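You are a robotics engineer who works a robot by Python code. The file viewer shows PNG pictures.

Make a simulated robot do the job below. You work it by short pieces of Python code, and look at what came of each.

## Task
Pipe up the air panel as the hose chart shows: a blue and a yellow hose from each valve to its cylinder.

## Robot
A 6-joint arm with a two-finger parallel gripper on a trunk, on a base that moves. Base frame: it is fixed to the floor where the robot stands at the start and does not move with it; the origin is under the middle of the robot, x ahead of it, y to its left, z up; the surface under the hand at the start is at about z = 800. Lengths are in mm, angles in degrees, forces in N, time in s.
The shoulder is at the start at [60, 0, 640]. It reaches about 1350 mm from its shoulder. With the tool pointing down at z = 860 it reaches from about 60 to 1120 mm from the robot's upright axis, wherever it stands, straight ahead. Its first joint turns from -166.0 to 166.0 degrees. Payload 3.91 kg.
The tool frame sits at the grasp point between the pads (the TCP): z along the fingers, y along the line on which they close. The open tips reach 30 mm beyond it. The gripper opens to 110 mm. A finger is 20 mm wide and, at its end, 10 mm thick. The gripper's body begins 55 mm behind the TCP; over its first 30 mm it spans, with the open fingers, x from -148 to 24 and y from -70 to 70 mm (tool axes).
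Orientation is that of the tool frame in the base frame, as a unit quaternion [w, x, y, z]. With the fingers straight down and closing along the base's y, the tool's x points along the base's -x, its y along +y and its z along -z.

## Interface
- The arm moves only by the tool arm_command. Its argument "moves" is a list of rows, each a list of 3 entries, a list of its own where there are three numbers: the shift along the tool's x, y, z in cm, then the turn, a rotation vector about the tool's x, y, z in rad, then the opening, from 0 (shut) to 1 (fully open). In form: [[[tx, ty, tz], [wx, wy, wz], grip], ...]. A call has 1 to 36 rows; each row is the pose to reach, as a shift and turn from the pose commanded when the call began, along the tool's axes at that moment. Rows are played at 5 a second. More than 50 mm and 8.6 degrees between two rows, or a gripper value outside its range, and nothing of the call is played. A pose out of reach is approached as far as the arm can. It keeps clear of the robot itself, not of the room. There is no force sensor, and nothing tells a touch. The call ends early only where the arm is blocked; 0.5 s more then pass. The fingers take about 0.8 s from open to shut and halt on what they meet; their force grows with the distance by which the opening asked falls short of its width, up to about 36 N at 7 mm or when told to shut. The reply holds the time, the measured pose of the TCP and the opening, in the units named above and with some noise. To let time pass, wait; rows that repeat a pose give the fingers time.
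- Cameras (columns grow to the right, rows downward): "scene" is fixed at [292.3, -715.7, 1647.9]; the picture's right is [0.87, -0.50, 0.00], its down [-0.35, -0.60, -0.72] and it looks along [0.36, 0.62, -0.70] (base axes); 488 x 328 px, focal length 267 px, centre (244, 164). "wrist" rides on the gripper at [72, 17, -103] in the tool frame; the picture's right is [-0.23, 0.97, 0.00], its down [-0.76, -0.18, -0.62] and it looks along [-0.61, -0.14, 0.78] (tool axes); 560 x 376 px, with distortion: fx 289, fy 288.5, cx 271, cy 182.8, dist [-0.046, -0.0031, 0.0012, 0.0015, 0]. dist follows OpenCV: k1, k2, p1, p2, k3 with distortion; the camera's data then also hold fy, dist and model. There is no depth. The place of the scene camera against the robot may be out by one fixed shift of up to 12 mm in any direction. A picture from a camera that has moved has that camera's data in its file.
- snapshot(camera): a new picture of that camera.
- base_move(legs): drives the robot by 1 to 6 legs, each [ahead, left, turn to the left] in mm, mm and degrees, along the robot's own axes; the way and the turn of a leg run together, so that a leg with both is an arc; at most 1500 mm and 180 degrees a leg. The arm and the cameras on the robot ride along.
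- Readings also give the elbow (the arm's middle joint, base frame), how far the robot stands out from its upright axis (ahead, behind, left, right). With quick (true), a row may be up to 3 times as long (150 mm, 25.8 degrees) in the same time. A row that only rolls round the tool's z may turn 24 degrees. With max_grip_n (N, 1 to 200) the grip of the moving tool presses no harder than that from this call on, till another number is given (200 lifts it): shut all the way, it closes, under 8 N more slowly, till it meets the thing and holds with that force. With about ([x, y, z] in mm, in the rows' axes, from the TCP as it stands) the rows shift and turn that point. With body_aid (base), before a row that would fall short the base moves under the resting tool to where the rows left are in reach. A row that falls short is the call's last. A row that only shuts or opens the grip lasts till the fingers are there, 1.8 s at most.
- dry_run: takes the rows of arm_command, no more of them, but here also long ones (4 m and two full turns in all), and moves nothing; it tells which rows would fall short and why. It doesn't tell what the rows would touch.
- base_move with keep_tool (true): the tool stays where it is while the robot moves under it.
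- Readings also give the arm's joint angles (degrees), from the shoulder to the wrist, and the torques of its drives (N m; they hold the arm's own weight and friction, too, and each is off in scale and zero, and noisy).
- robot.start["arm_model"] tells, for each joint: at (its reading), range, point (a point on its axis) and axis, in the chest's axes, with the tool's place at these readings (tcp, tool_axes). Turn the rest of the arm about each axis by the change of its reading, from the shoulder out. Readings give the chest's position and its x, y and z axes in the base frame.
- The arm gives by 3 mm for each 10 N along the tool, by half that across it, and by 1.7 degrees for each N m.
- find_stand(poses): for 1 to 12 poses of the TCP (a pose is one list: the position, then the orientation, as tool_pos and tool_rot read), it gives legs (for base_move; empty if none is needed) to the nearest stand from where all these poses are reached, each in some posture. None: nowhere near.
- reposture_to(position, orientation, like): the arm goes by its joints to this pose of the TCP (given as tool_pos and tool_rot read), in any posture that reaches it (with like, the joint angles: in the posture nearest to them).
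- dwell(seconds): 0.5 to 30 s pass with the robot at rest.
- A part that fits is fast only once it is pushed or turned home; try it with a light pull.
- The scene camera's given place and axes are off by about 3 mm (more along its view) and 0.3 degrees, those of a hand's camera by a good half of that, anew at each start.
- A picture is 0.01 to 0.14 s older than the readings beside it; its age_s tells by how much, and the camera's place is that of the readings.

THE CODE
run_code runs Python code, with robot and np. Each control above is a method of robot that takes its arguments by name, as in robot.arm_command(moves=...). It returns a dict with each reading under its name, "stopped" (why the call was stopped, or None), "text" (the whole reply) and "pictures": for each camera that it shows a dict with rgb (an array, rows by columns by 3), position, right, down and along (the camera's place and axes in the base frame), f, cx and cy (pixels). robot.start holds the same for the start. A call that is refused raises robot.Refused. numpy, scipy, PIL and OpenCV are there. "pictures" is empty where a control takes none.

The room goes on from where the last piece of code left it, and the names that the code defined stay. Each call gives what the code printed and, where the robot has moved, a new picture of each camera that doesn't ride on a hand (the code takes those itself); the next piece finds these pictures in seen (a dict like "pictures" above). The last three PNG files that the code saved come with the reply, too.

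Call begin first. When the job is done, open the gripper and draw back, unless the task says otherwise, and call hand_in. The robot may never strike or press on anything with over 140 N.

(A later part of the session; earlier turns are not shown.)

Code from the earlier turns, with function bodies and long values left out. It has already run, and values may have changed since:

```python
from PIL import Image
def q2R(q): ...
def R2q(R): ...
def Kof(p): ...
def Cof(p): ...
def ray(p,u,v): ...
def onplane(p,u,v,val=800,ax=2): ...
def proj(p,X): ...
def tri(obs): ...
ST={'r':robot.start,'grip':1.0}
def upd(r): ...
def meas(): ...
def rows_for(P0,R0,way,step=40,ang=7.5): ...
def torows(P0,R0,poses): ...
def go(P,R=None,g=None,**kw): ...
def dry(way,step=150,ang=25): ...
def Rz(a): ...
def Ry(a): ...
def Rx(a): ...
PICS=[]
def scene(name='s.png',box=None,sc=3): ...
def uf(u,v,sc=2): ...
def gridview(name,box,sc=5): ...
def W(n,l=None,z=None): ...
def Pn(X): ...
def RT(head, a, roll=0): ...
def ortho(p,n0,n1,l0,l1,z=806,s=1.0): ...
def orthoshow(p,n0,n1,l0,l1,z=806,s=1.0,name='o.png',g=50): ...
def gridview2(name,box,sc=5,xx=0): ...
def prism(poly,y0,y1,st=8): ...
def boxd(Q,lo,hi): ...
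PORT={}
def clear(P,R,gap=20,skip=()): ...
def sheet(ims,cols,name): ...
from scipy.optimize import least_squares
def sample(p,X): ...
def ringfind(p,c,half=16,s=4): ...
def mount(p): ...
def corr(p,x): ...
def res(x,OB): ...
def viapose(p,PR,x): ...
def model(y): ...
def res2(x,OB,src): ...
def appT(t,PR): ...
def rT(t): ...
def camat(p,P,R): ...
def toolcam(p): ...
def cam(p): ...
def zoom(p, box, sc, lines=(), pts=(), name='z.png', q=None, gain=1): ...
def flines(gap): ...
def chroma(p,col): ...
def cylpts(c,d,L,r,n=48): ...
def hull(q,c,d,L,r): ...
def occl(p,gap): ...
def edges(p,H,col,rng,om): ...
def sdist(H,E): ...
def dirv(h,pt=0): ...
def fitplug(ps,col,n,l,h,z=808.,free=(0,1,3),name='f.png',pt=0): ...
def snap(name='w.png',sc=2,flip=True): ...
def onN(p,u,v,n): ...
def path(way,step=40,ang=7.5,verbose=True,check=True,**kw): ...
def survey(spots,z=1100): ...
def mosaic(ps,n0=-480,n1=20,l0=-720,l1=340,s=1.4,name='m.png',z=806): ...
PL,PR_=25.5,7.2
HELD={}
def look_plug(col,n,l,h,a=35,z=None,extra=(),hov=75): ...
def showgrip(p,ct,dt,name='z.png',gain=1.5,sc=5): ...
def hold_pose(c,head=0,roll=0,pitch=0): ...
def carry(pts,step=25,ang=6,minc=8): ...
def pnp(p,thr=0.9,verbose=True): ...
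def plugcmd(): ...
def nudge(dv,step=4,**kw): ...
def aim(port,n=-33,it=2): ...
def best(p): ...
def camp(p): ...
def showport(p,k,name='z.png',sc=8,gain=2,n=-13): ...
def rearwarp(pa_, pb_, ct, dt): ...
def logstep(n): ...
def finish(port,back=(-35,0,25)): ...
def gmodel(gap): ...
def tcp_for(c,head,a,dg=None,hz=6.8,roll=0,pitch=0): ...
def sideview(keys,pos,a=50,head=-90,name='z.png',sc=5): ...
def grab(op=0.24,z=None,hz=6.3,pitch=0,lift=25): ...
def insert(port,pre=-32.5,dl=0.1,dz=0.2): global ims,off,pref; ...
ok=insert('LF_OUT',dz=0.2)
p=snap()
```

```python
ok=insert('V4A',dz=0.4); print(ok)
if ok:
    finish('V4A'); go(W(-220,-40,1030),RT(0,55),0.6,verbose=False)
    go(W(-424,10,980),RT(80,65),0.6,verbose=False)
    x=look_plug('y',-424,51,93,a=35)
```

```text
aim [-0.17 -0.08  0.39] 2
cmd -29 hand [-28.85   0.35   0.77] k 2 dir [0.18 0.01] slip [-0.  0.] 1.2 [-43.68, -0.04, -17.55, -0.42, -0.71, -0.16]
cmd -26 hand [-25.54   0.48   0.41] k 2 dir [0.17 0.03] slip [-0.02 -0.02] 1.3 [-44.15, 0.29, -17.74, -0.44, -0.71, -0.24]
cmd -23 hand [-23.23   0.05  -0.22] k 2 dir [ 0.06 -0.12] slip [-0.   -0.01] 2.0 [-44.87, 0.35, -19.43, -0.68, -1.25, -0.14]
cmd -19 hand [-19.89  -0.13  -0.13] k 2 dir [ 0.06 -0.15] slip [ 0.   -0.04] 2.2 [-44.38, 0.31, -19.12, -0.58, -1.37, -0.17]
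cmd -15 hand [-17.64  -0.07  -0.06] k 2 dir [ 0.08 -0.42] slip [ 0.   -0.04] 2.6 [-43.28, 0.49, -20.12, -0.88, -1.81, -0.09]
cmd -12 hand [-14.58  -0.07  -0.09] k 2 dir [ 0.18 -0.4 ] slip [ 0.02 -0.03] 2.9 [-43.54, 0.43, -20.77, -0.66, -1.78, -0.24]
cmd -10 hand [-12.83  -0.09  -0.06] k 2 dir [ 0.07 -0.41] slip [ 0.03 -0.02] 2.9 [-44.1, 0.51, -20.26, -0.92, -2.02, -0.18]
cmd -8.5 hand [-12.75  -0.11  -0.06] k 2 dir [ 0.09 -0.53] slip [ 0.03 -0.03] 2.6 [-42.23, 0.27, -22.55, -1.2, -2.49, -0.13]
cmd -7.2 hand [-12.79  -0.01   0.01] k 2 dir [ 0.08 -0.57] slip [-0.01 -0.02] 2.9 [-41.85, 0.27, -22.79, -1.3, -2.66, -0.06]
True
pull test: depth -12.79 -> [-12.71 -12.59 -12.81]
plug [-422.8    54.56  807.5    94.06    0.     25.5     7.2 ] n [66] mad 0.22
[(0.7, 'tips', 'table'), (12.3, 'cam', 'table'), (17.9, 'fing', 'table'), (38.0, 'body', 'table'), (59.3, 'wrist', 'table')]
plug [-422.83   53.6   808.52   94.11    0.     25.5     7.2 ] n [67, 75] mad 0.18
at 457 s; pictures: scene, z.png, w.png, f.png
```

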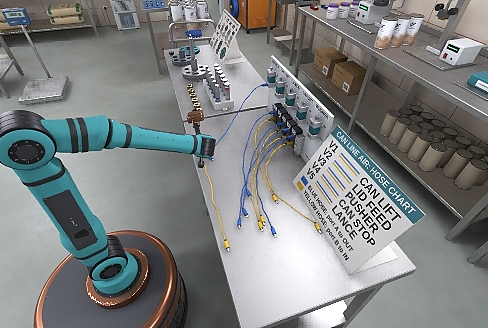

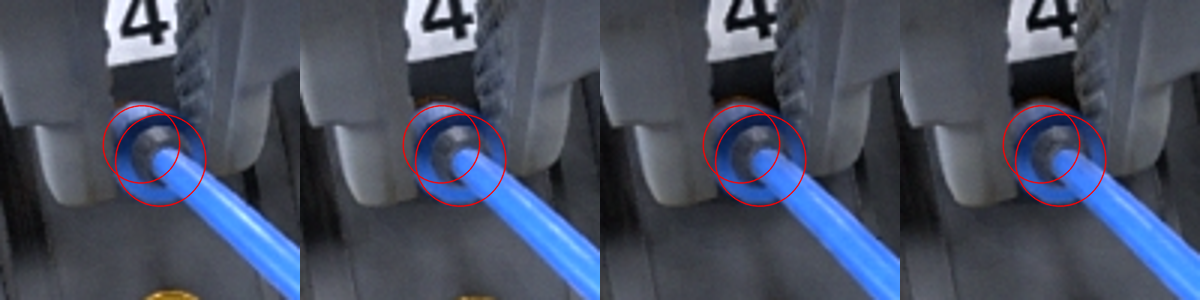

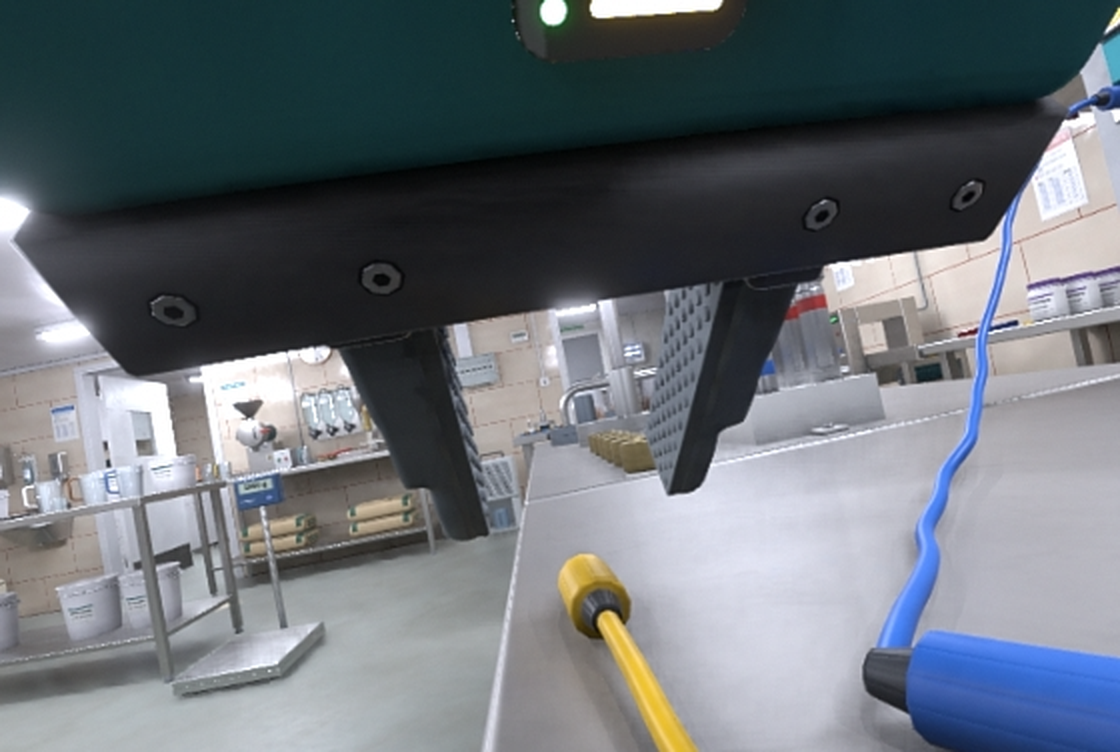

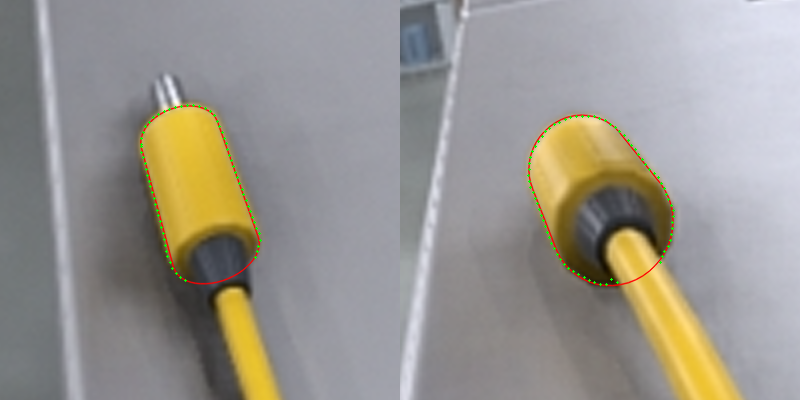

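```python
grab()
carry([(-420,55,890,90),(-340,50,950,65),(-210,45,960,35),(-80,50,930,5,0),(-52,52,885,0,0),(-50,52,858,0,0)],step=20)
p=snap(); pnp(p);
```

```text
t 459.5 pos [-419.88   30.47  825.8 ] err [ 1.37 -1.18 -0.8 ] rerr [ 0.09 -0.12  0.28] gap 26.4 J [-6.3, -1.8, 0.0, 128.3, 66.9, 59.7, -115.6]
t 460.1 pos [-421.23   30.08  826.2 ] err [ 0.02 -1.57 -0.4 ] rerr [ 0.1   0.23 -0.1 ] gap 12.7 J [-6.4, -1.9, 0.0, 128.4, 66.8, 59.3, -115.7]
in-hand shift axial 0.55 up 0.76
t 467.4 pos [-70.25  51.68 875.4 ] err [ 2.3  -0.32 -0.94] rerr [ 0.11 -0.   -0.12] gap 13.5 J [-16.2, 16.4, 0.0, 99.6, -63.2, 25.9, 77.7]
pnp [] [0. 0. 0. 0. 0. 0.] rms None plug [-47.96  52.24 857.91] dir deg [ 0.01 -0.01]
at 467 s; pictures: scene, z.png, w.png
```

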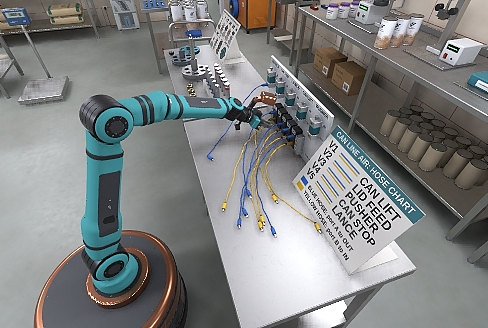

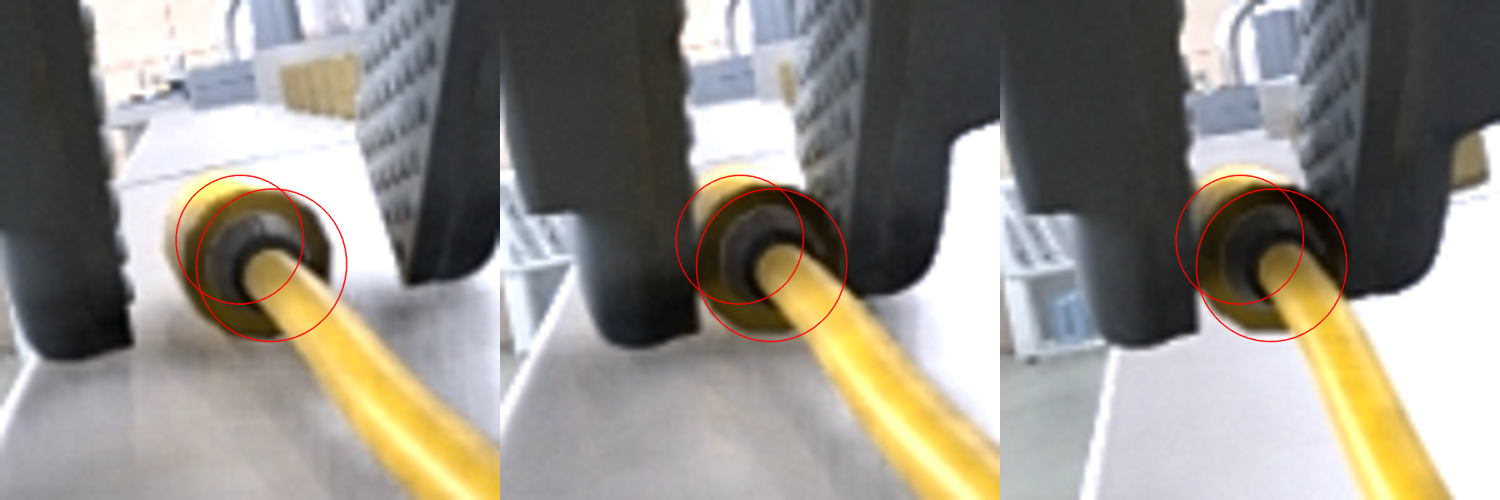

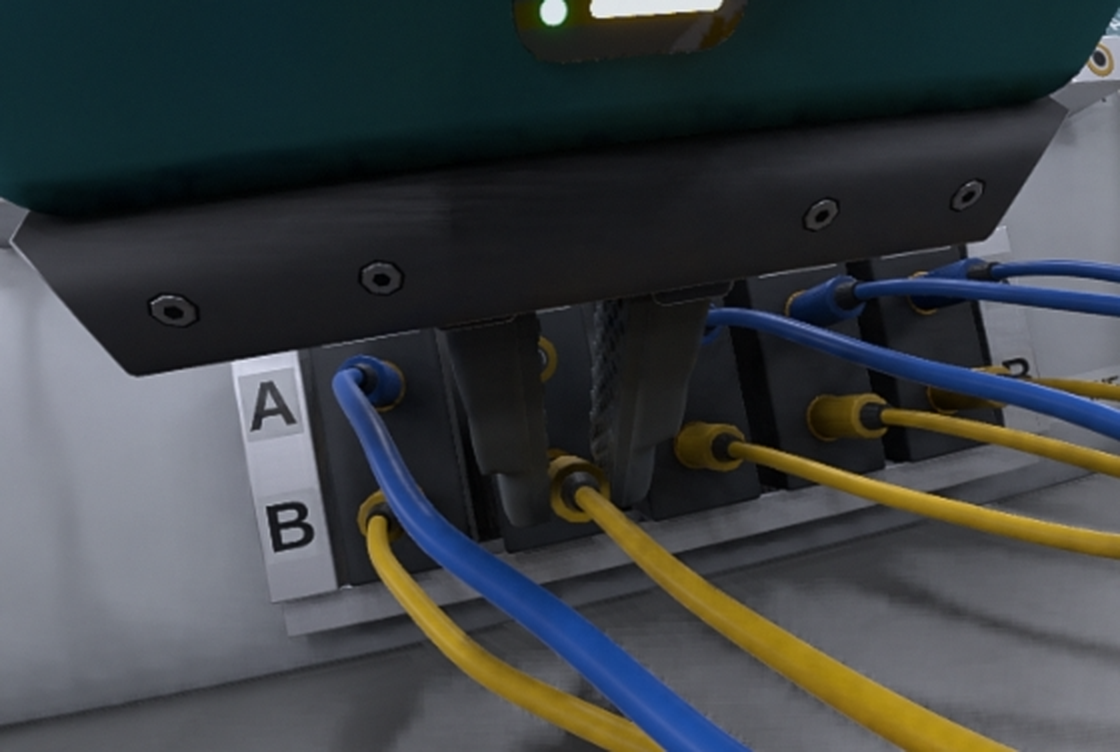

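```python
idx=[i for i in range(len(PICS)-150,len(PICS)) if not PICS[i].get('loaded') and np.linalg.norm(PICS[i]['tool'][0]-PICS[i]['cmd'][0])<3.5]
sT=least_squares(rT,np.zeros(6)); print(len(idx),sT.x,sT.fun.reshape(-1,6).std(0)*[.6,.6,.6,.12,.12,.12])
ST['cmd']=appT(sT.x,ST['cmd']); HELD['ct']=HELD['ct']+0.75*np.array([-np.cos(np.radians(35)),0,-np.sin(np.radians(35))])
ok=insert('V2B',dz=0.2); print(ok)
if ok: finish('V2B',back=(-30,0,40))
```

```text
94 [ 0.75 -1.    0.06 -0.05 -0.03  0.01] [0.8  0.79 0.83 0.14 0.15 0.15]
aim [ 1.01  0.18 -0.22] 0
cmd -29 hand [-28.98  -0.17   0.45] k 0 dir [-0.   -0.02] slip [ 0.01 -0.01] 2.2 [-48.8, 0.47, -17.06, -0.57, -0.39, -0.17]
cmd -26 hand [-26.03  -1.44  -0.26] k 0 dir [0.03 0.01] slip [ 0.05 -0.04] 1.9 [-49.47, -0.21, -16.92, -0.55, -0.26, -0.14]
cmd -23 hand [-24.04  -0.38   0.28] k 0 dir [ 0.02 -0.02] slip [ 0.01 -0.02] 2.4 [-47.69, 0.67, -17.85, -0.66, -0.42, -0.14]
cmd -19 hand [-19.65  -0.39   0.16] k 0 dir [ 0.03 -0.05] slip [ 0.01 -0.04] 3.2 [-48.26, 0.43, -17.47, -0.63, -0.47, -0.14]
cmd -15 hand [-17.67   0.01   1.68] k 0 dir [-0.08 -0.32] slip [ 0.01 -0.04] 3.3 [-47.81, 0.5, -19.71, -1.09, -0.9, -0.12]
cmd -12 hand [-14.53   0.11   0.7 ] k 0 dir [-0.07 -0.23] slip [ 0.   -0.06] 3.6 [-47.59, 0.32, -19.53, -0.97, -1.12, -0.21]
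cmd -10 hand [-14.04   0.38   0.5 ] k 0 dir [-0.01 -0.29] slip [-0.   -0.07] 3.7 [-48.33, 0.76, -19.29, -1.08, -1.02, -0.08]
cmd -8.5 hand [-14.03   0.34   0.51] k 0 dir [-0.   -0.31] slip [ 0.01 -0.08] 3.9 [-46.47, 0.6, -20.24, -1.28, -1.15, -0.04]
True
pull test: depth -14.03 -> [-13.78 -13.75 -13.78]
at 477 s; pictures: scene, z.png, w.png
```

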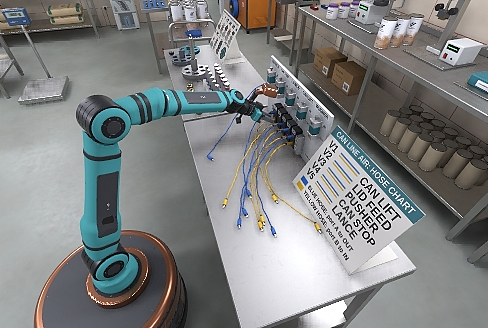

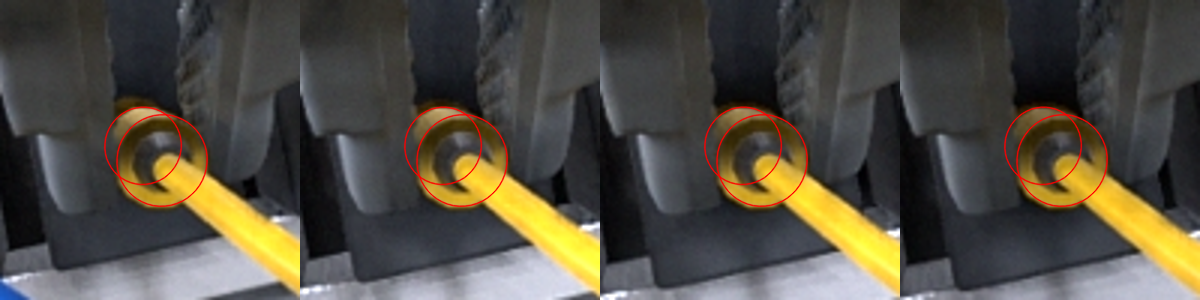

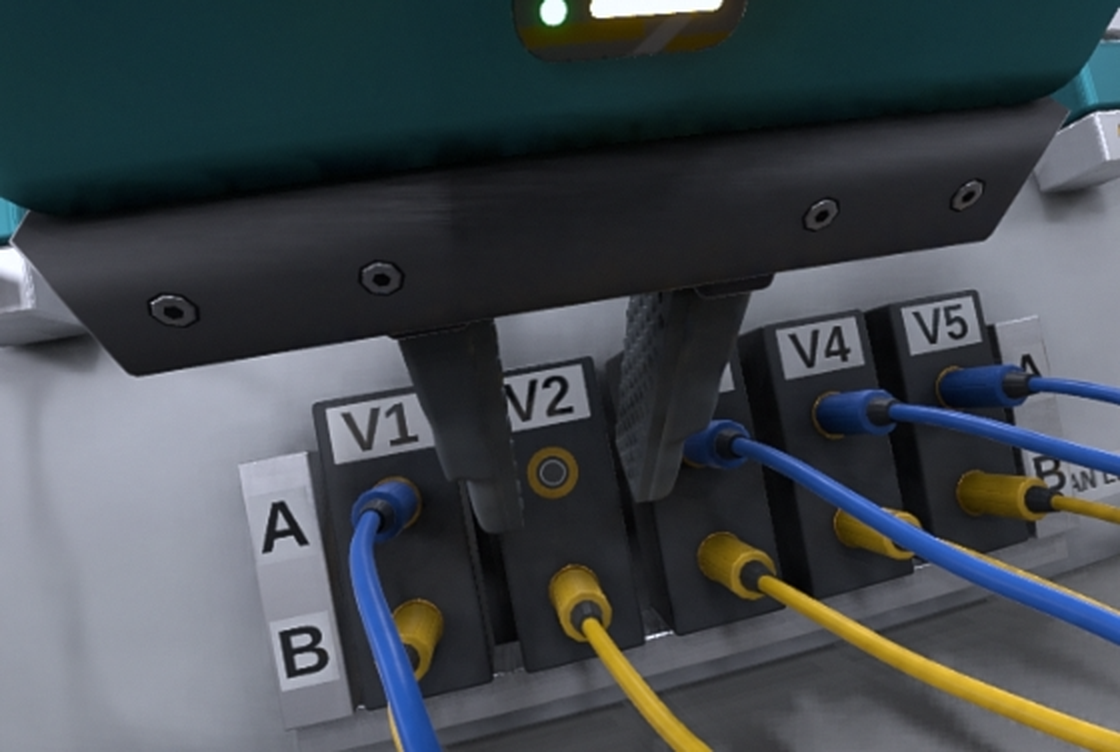

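```python
go(W(-220,30,1080),RT(0,55),0.6,verbose=False)
SV=survey([(-430,-400),(-430,-150),(-430,60)],1130); mosaic(SV)
```

```text
at 486 s; pictures: scene, m.png
```

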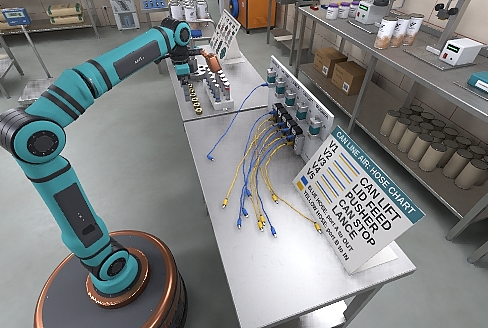

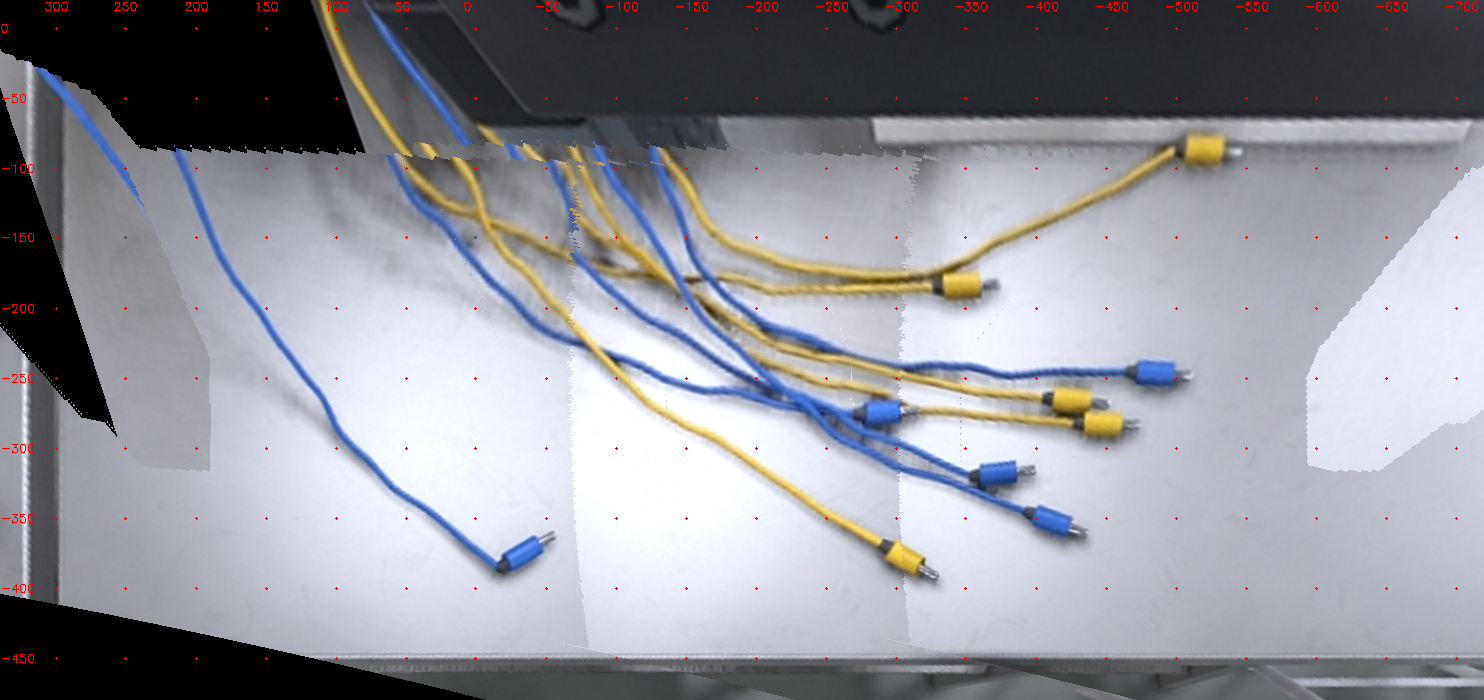

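```python
go(W(-385,-10,980),RT(-50,65),0.6,verbose=False)
x=look_plug('b',-374,-33,-58,a=35)
fitplug(HELD['views'],'b',x[0],x[1],x[3],z=x[2],free=(0,1,2,3,4),name=None)
grab()
```

```text
plug [-375.39  -31.42  807.5   -58.9     0.     25.5     7.2 ] n [67] mad 0.11
[(0.7, 'tips', 'table'), (12.3, 'cam', 'table'), (17.9, 'fing', 'table'), (38.0, 'body', 'table'), (59.3, 'wrist', 'table')]
plug [-376.23  -30.38  808.89  -59.22    0.     25.5     7.2 ] n [68, 63] mad 0.41
plug [-376.22  -29.87  810.19  -60.52   -6.74   25.5     7.2 ] n [67, 65] mad 0.34
t 493.1 pos [-386.84  -11.02  824.5 ] err [ 0.65  0.45 -2.1 ] rerr [-0.13 -0.35 -0.  ] gap 26.6 J [-34.4, 6.5, 0.0, 118.8, -53.3, 81.3, 127.6]
t 493.6 pos [-386.98  -12.28  825.9 ] err [ 0.51 -0.81 -0.7 ] rerr [ 0.14  0.06 -0.4 ] gap 13.6 J [-34.2, 6.4, 0.0, 118.7, -52.9, 81.2, 127.0]
in-hand shift axial -0.56 up 0.28
at 495 s; pictures: scene, w.png, f.png, z.png
```

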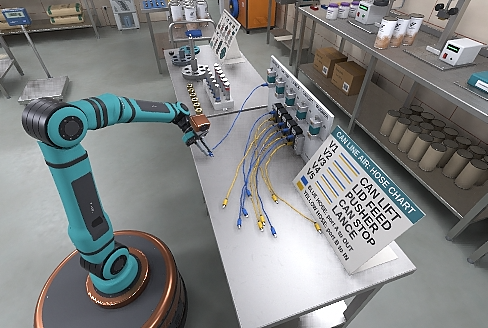

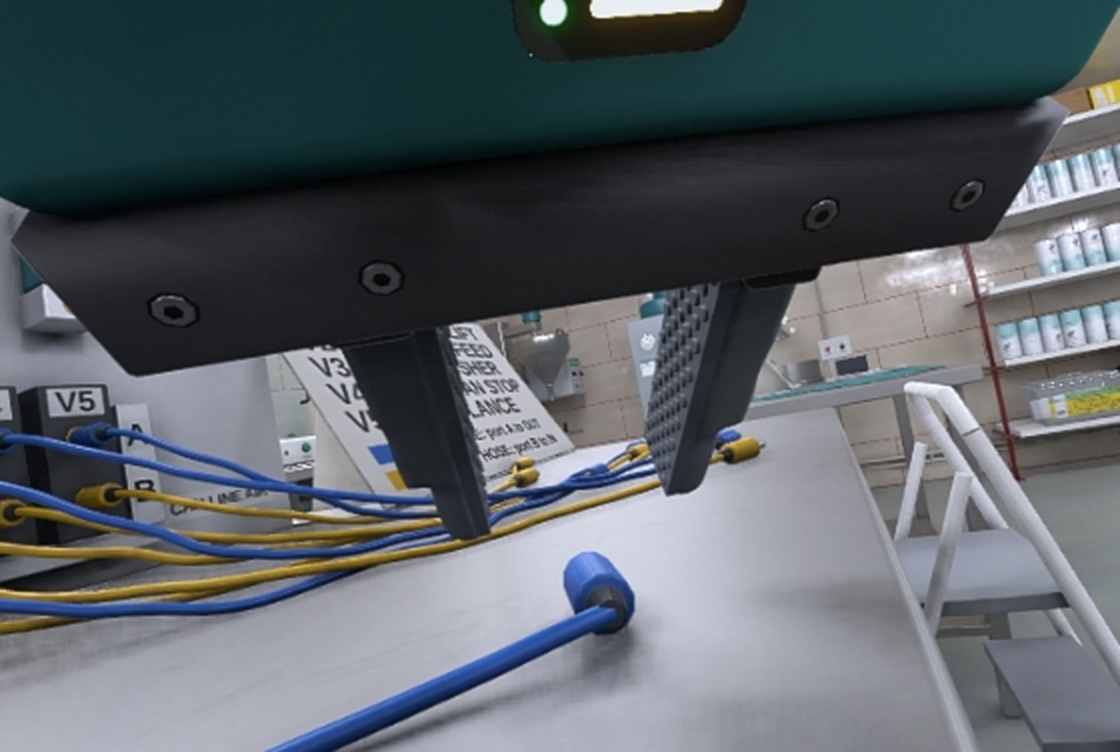

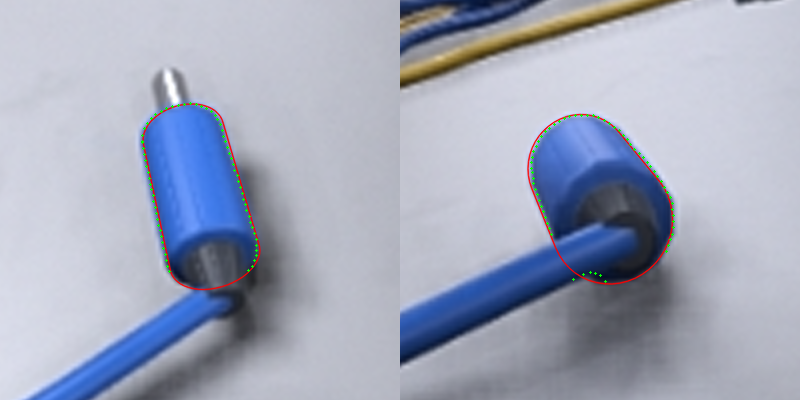

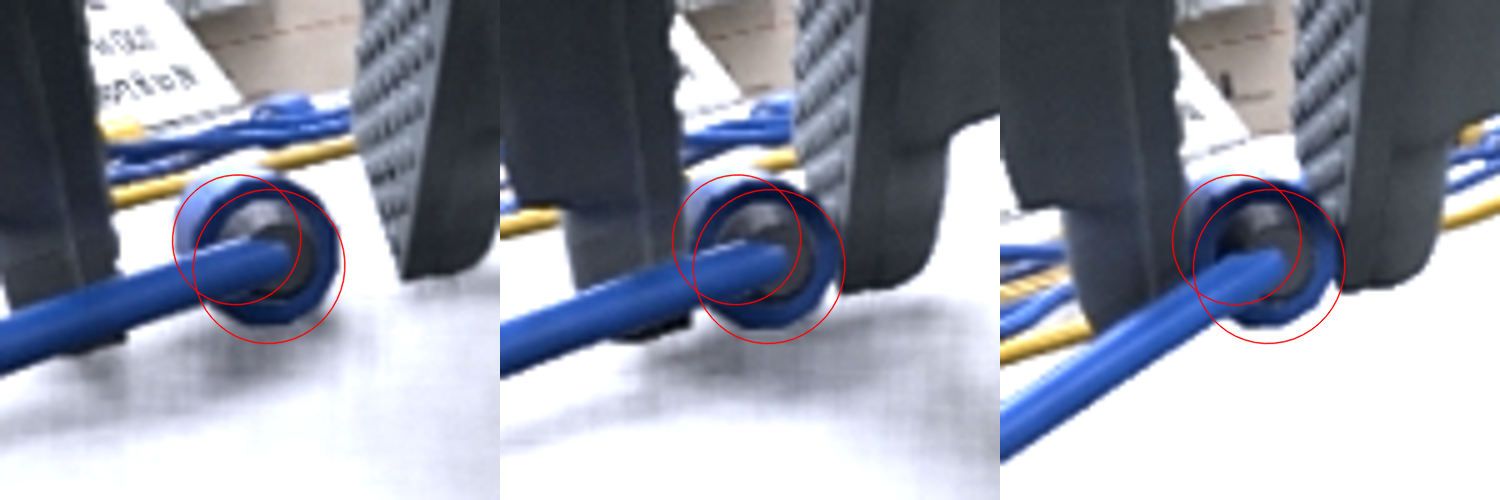

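```python
def set_inhand(rear,front,p=None):
    dt=HELD['dt']; up=np.cross(dt,[0,1,0]); up*=-np.sign(up[0])
    HELD['ct']=HELD['ct']+up*(rear+front)/2; d=dt*PL+up*(front-rear); d/=np.linalg.norm(d); HELD['dt']=d
    HELD['a']=float(np.degrees(np.arctan2(-d[0],d[2]))); print('a',HELD['a'])
    showgrip(p or HELD['p2'],HELD['ct'],HELD['dt'],'z.png',sc=7)
set_inhand(1.25,0.1)
carry([(-365,-20,880,-50),(-290,10,950,-30),(-180,40,960,-10),(-85,52,925,0,0),(-52,52,898,0,0)],step=20)
p=snap(); pnp(p); ps=scene('s.png',(190,60,350,250),5)
```

```text
a 32.417822313054984
t 500.2 pos [-74.44  52.11 914.6 ] err [-0.19  0.11 -0.56] rerr [-0.   -0.04 -0.05] gap 13.6 J [-16.5, 14.7, 0.0, 98.5, -64.1, 26.6, 77.6]
pnp [] [0. 0. 0. 0. 0. 0.] rms None plug [-52.21  51.94 897.62] dir deg [0.11 0.05]
at 500 s; pictures: scene, z.png, w.png, s.png
```

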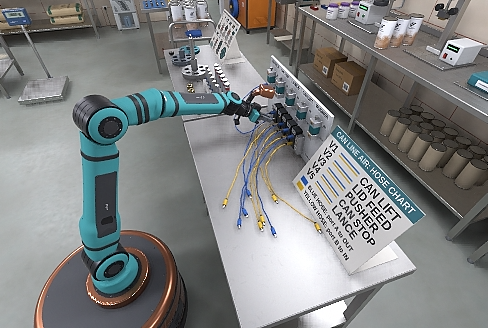

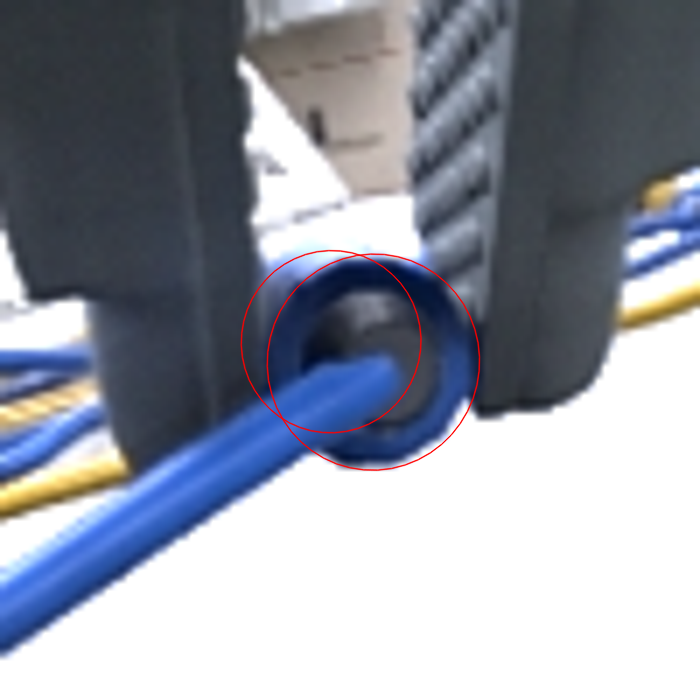

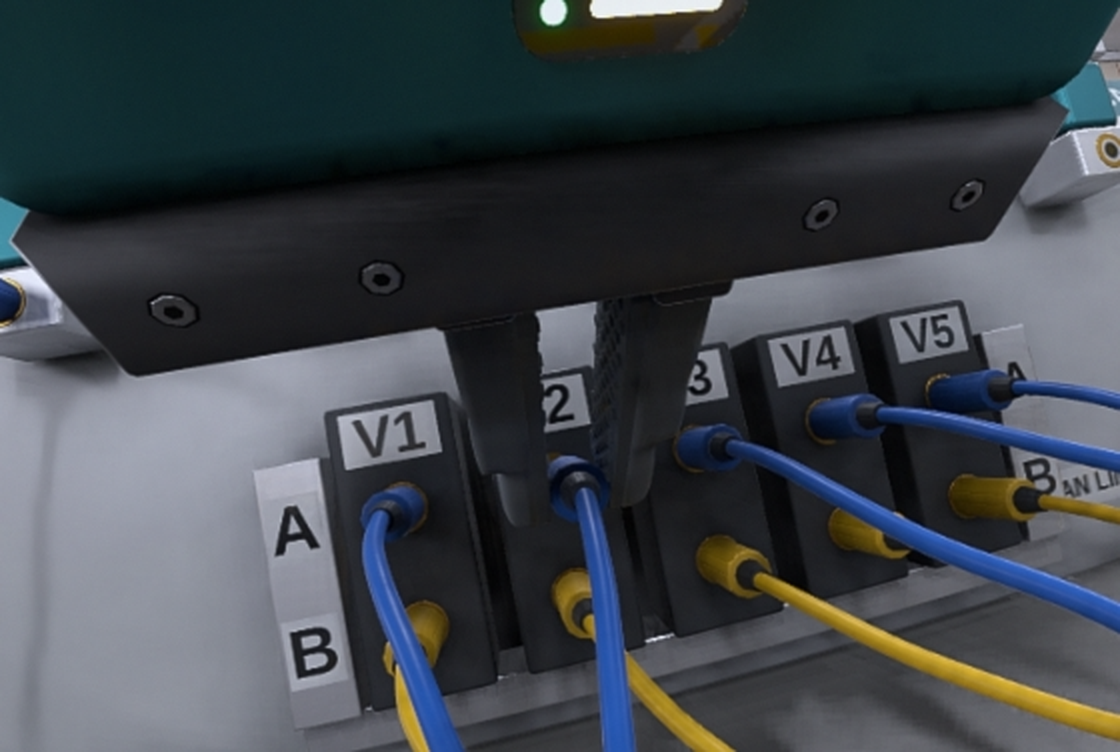

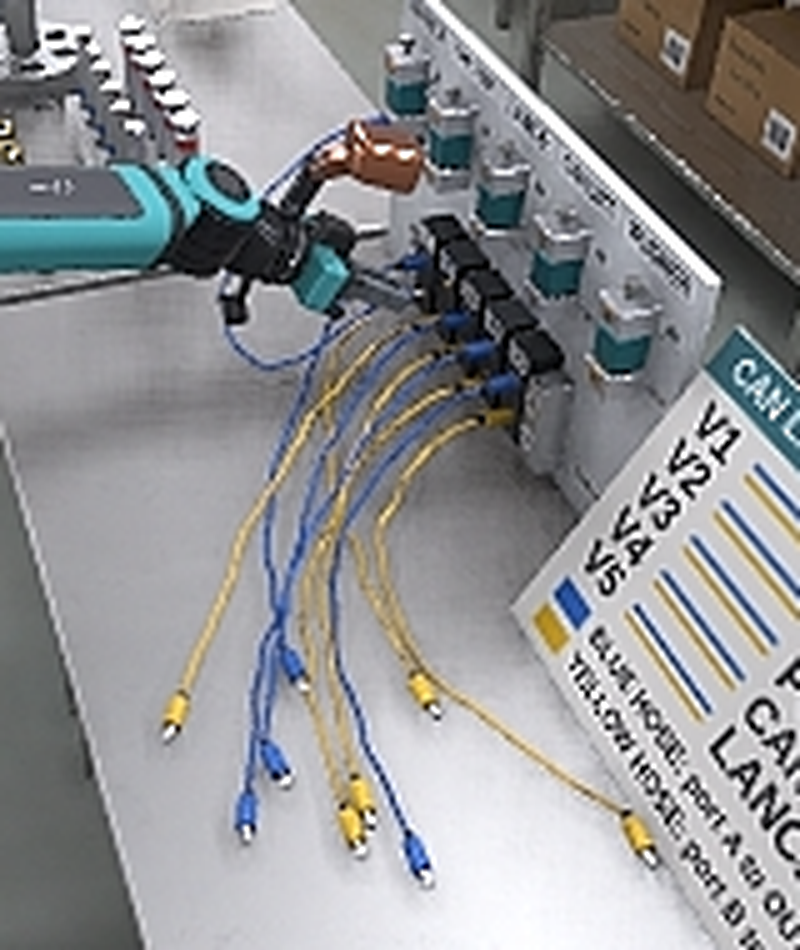

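```python
ok=insert('V2A',dz=0.2); print(ok)
if ok:
    finish('V2A',back=(-25,0,45)); go(W(-200,30,1100),RT(0,50),0.6,verbose=False); ps=scene('s.png',(190,60,350,250),5)
```

```text
aim [ 0.03 -0.43 -0.1 ] 0
cmd -29 hand [-28.49   0.16   0.06] k 0 dir [0.1  0.03] slip [-0.01  0.  ] 2.6 [-48.53, 0.41, -17.09, -0.5, -0.45, -0.2]
cmd -26 hand [-26.2    0.51  -0.94] k 0 dir [ 0.14 -0.1 ] slip [-0.02  0.03] 2.6 [-49.83, 0.66, -18.99, -1.09, -0.57, -0.04]
cmd -23 hand [-25.26  -0.35  -1.37] k 0 dir [ 0.1  -0.34] slip [-0.04  0.02] 3.3 [-48.97, 0.11, -19.77, -0.92, -1.02, -0.22]
cmd -19 hand [-20.98   0.18  -0.71] k 0 dir [ 0.18 -0.26] slip [0.01 0.02] 4.4 [-49.09, 0.44, -19.17, -0.9, -0.73, -0.14]
cmd -15 hand [-19.34   0.53  -0.86] k 0 dir [ 0.06 -0.54] slip [-0.14  0.06] 5.1 [-47.02, 0.39, -20.96, -1.29, -1.57, -0.16]
cmd -12 hand [-15.29   0.37  -0.45] k 0 dir [ 0.03 -0.5 ] slip [-0.    0.02] 6.2 [-46.78, 0.21, -20.49, -1.11, -1.52, -0.21]
cmd -10 hand [-14.83   0.36  -0.36] k 0 dir [ 0.03 -0.5 ] slip [0.03 0.02] 6.3 [-45.49, -0.1, -20.2, -1.18, -1.6, -0.15]
True
pull test: depth -14.83 -> [-14.96 -14.96 -14.95]
at 511 s; pictures: scene, z.png, w.png, s.png
```

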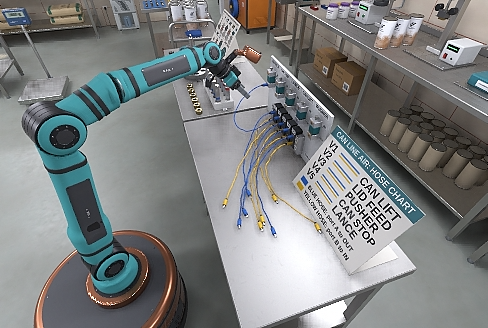

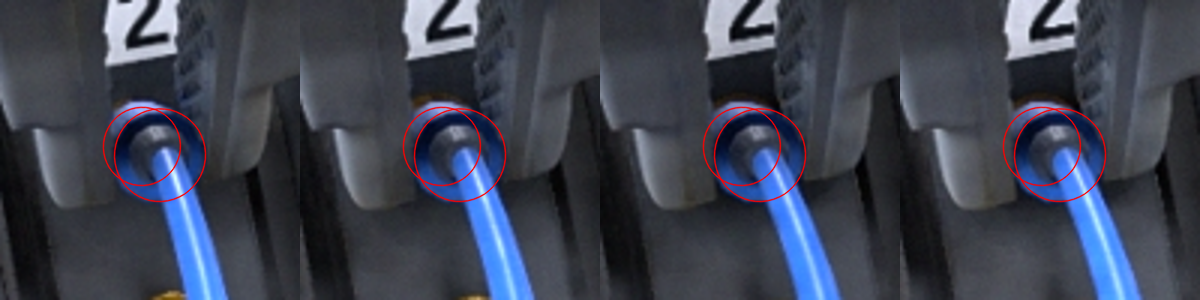

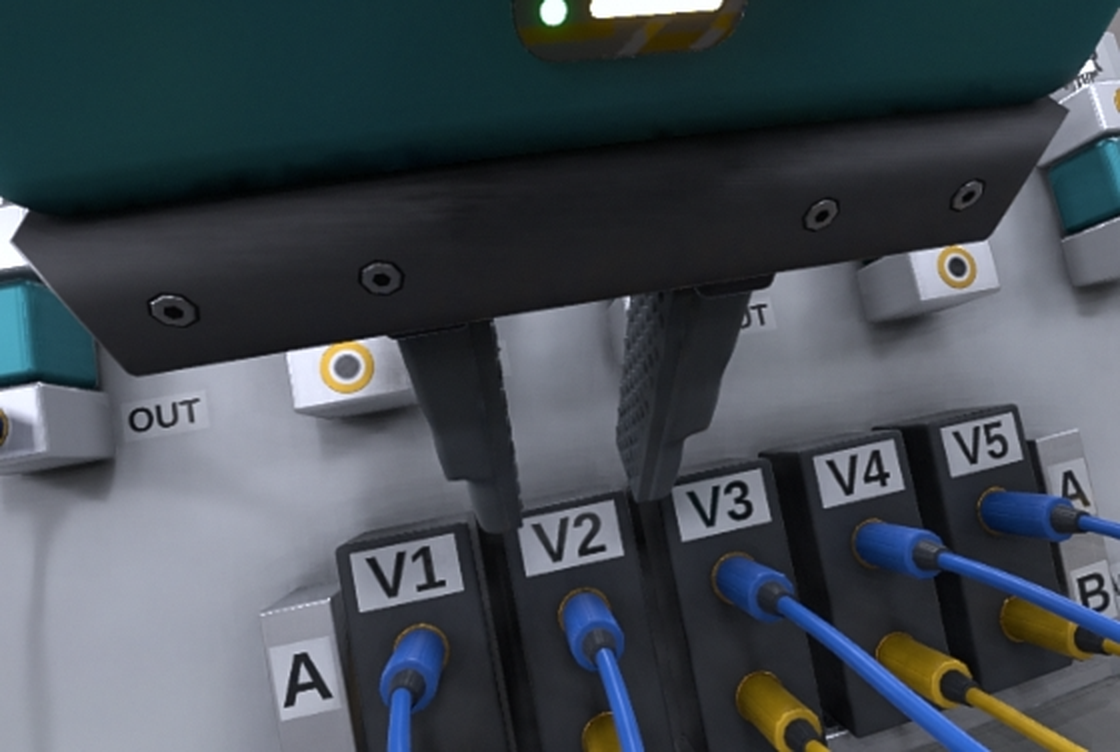

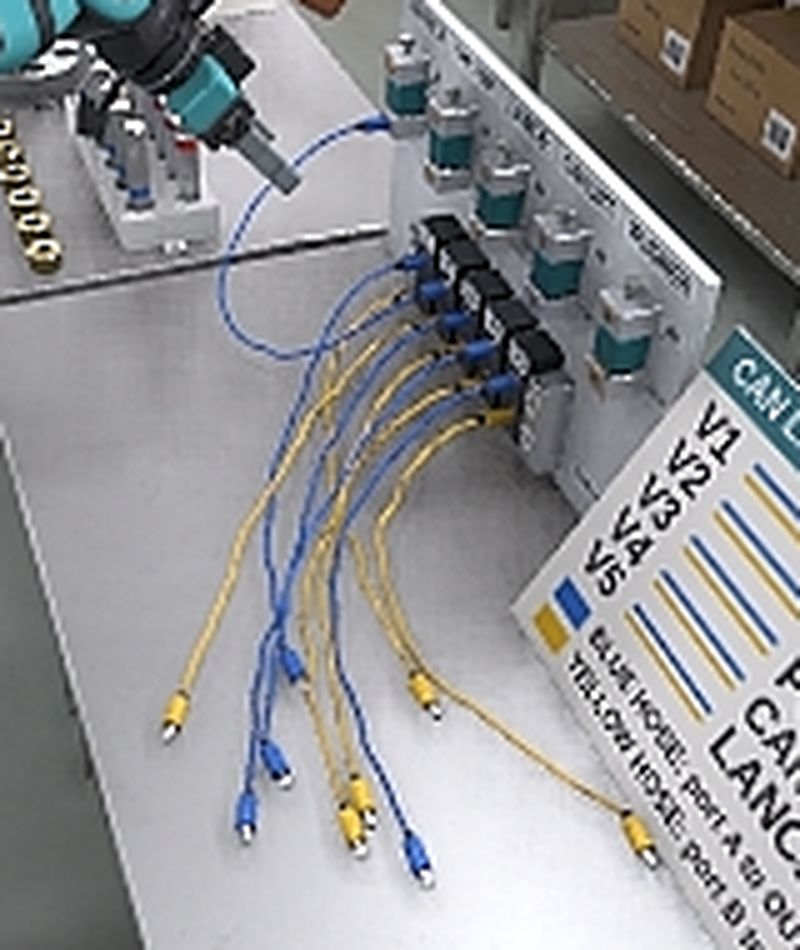

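```python
go(W(-120,75,1060),RT(-80,72),0.2,verbose=False)
p=sideview(['V2A','V2B','V3A','V4A','V4B','V3B'],(-92,60,940),68,-85)
```

```text
[(32.3, 'body', 'cCS'), (32.9, 'tips', 'V2A'), (41.7, 'cam', 'LF_OUT')]
t 514.6 pos [-90.62  59.38 937.7 ] err [ 1.38 -0.62 -2.3 ] rerr [-0.14  0.04  0.02] gap 21.7 J [-16.7, 30.0, 0.0, 64.4, -20.1, 94.2, 113.8]
pnp [] [0. 0. 0. 0. 0. 0.] rms None plug [-90.8   51.88 911.84] dir deg [-46.39 -33.37]
at 515 s; pictures: scene, w.png, z.png
```

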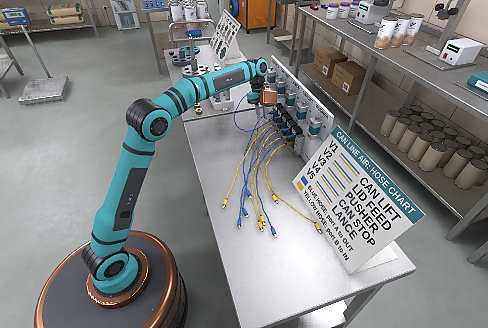

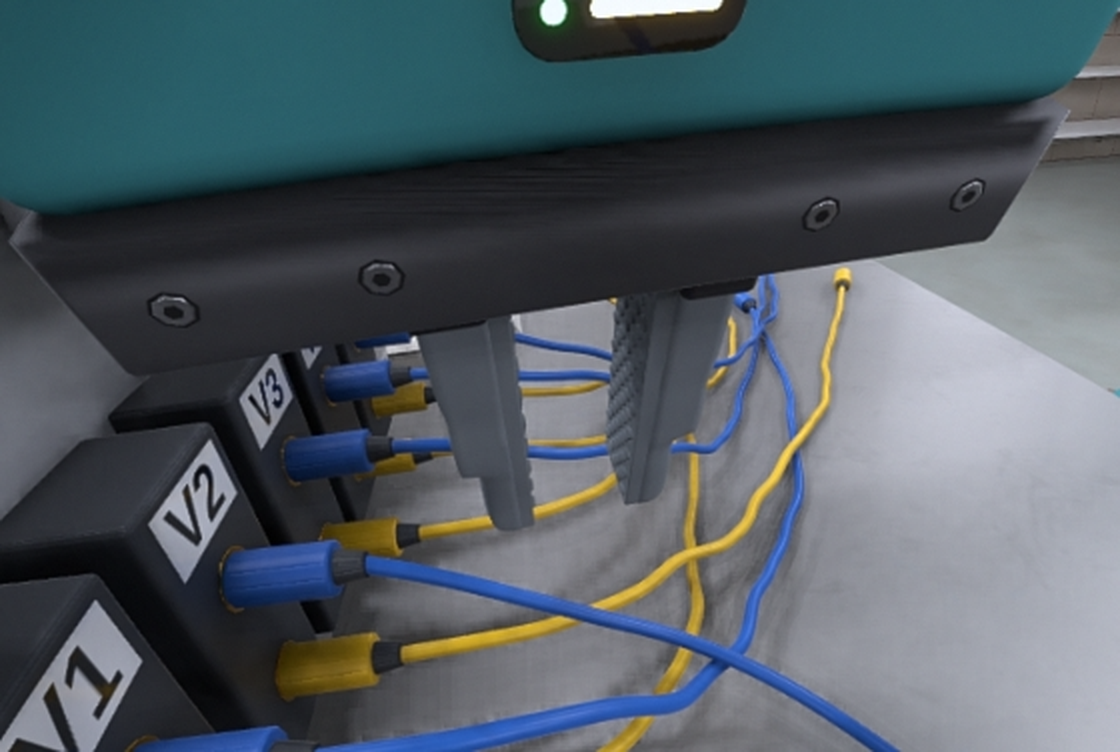

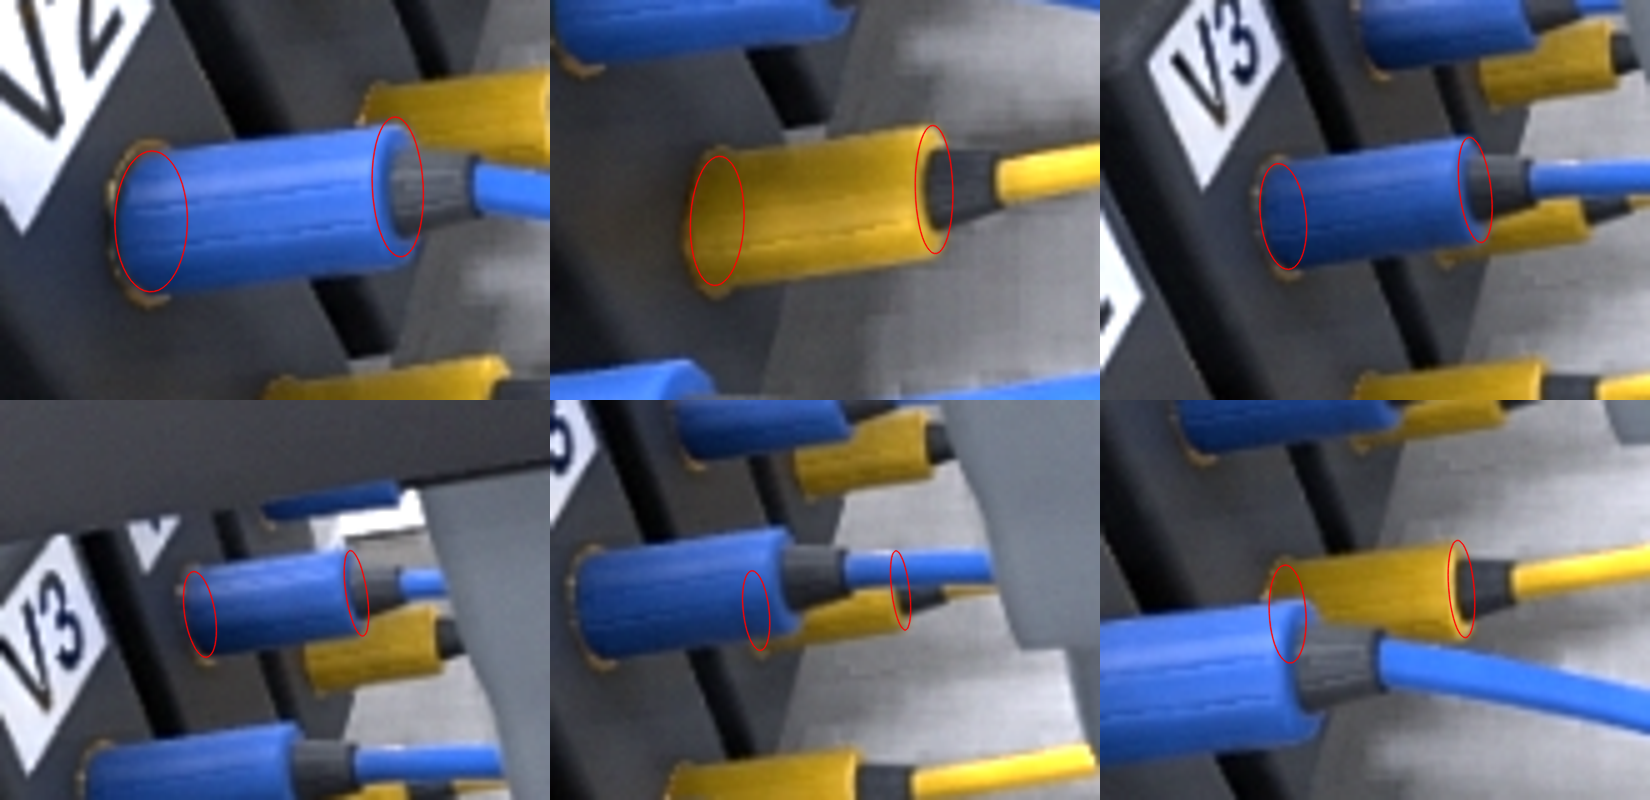

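```python
for k,col in(('V2A','b'),('V3A','b'),('V4A','b'),('V2B','y')):
    print(k,end=' '); fitplug([p],col,-12.9,PORT[k][1],0,z=PORT[k][2],free=(0,2,4),name=None)
a=zoom(p,(100,255,200,320),10,name=None,gain=1.6); b=zoom(p,(130,200,210,252),12,name=None,gain=2)
Image.fromarray(a).save('z1.png'); Image.fromarray(b).save('z2.png')
```

```text
V2A plug [-12.79  52.   897.21   0.     1.53  25.5    7.2 ] n [98] mad 0.19
V3A plug [-12.93   0.   898.01   0.    -0.08  25.5    7.2 ] n [80] mad 0.15
V4A plug [-12.88 -52.   898.29   0.     0.62  25.5    7.2 ] n [67] mad 0.25
V2B plug [-11.74  52.   857.64   0.     0.97  25.5    7.2 ] n [96] mad 0.33
at 515 s; pictures: z1.png, z2.png
```

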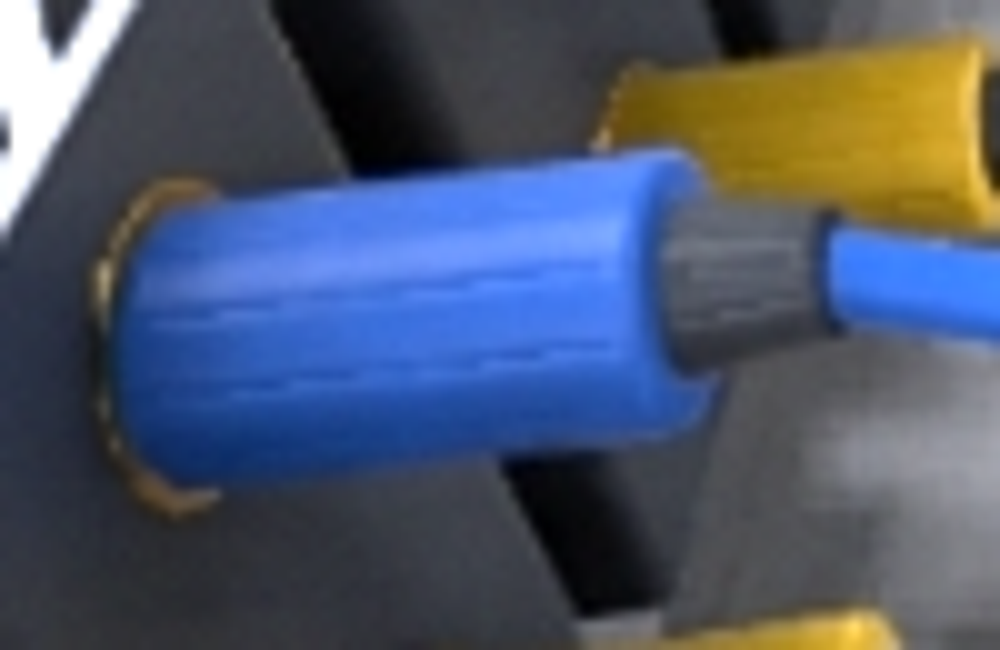

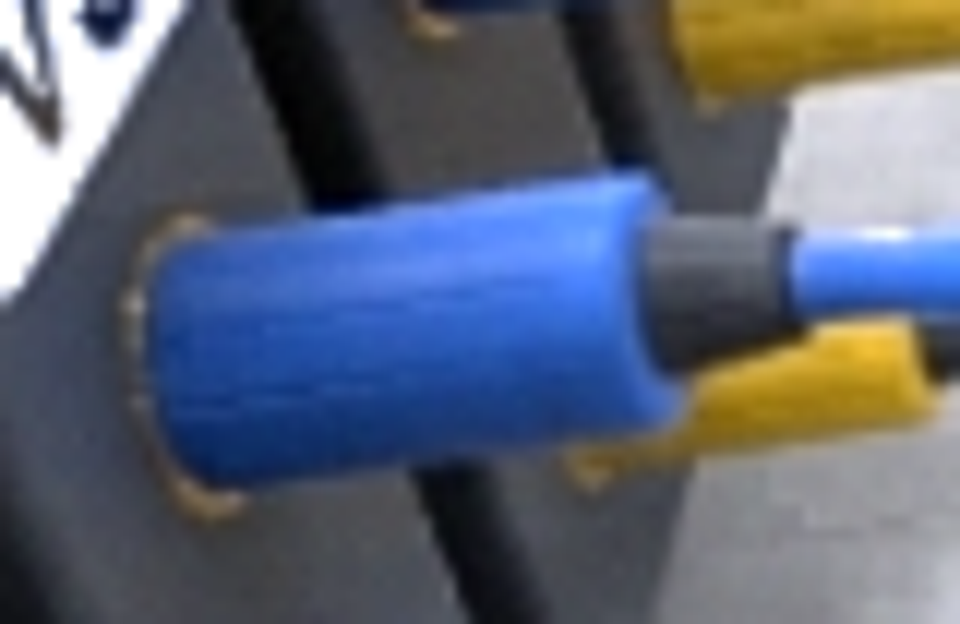

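```python
go(W(-130,55,1050),RT(-85,70),verbose=False)
for a in(65,55,45): P,R,_,_=tcp_for([-380,-307,807.5],-125,a); dry([(P+[0,0,150],R),(P,R)])
```

```text
every row is in reach
every row is in reach
every row is in reach
at 516 s; pictures: scene
```

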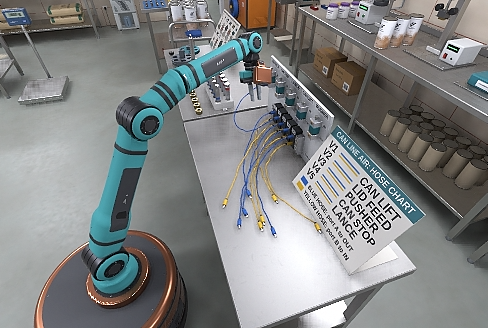

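```python
go(W(-360,-275,1000),RT(-120,65),0.6,verbose=False)
x=look_plug('y',-380,-307,-125,a=45); grab()
```

```text
plug [-378.98 -306.33  807.5  -120.67    0.     25.5     7.2 ] n [70] mad 0.13
[(0.7, 'tips', 'table'), (21.9, 'fing', 'table'), (38.2, 'cam', 'table'), (50.9, 'body', 'table'), (82.0, 'wrist', 'table')]
plug [-378.93 -306.53  807.37 -120.92    0.     25.5     7.2 ] n [70, 80] mad 0.16
t 523.4 pos [-368.62 -290.01  828.9 ] err [ 0.39 -0.02 -0.58] rerr [0.2  0.07 0.08] gap 26.4 J [-0.1, 5.9, 0.0, 115.8, -30.9, 92.1, 141.8]
t 523.9 pos [-368.73 -289.52  829.1 ] err [ 0.29  0.47 -0.38] rerr [0.07 0.04 0.02] gap 13.7 J [-0.2, 6.0, 0.0, 115.8, -30.9, 92.2, 141.8]
in-hand shift axial -0.33 up 0.44
at 525 s; pictures: scene, w.png, f.png, z.png
```

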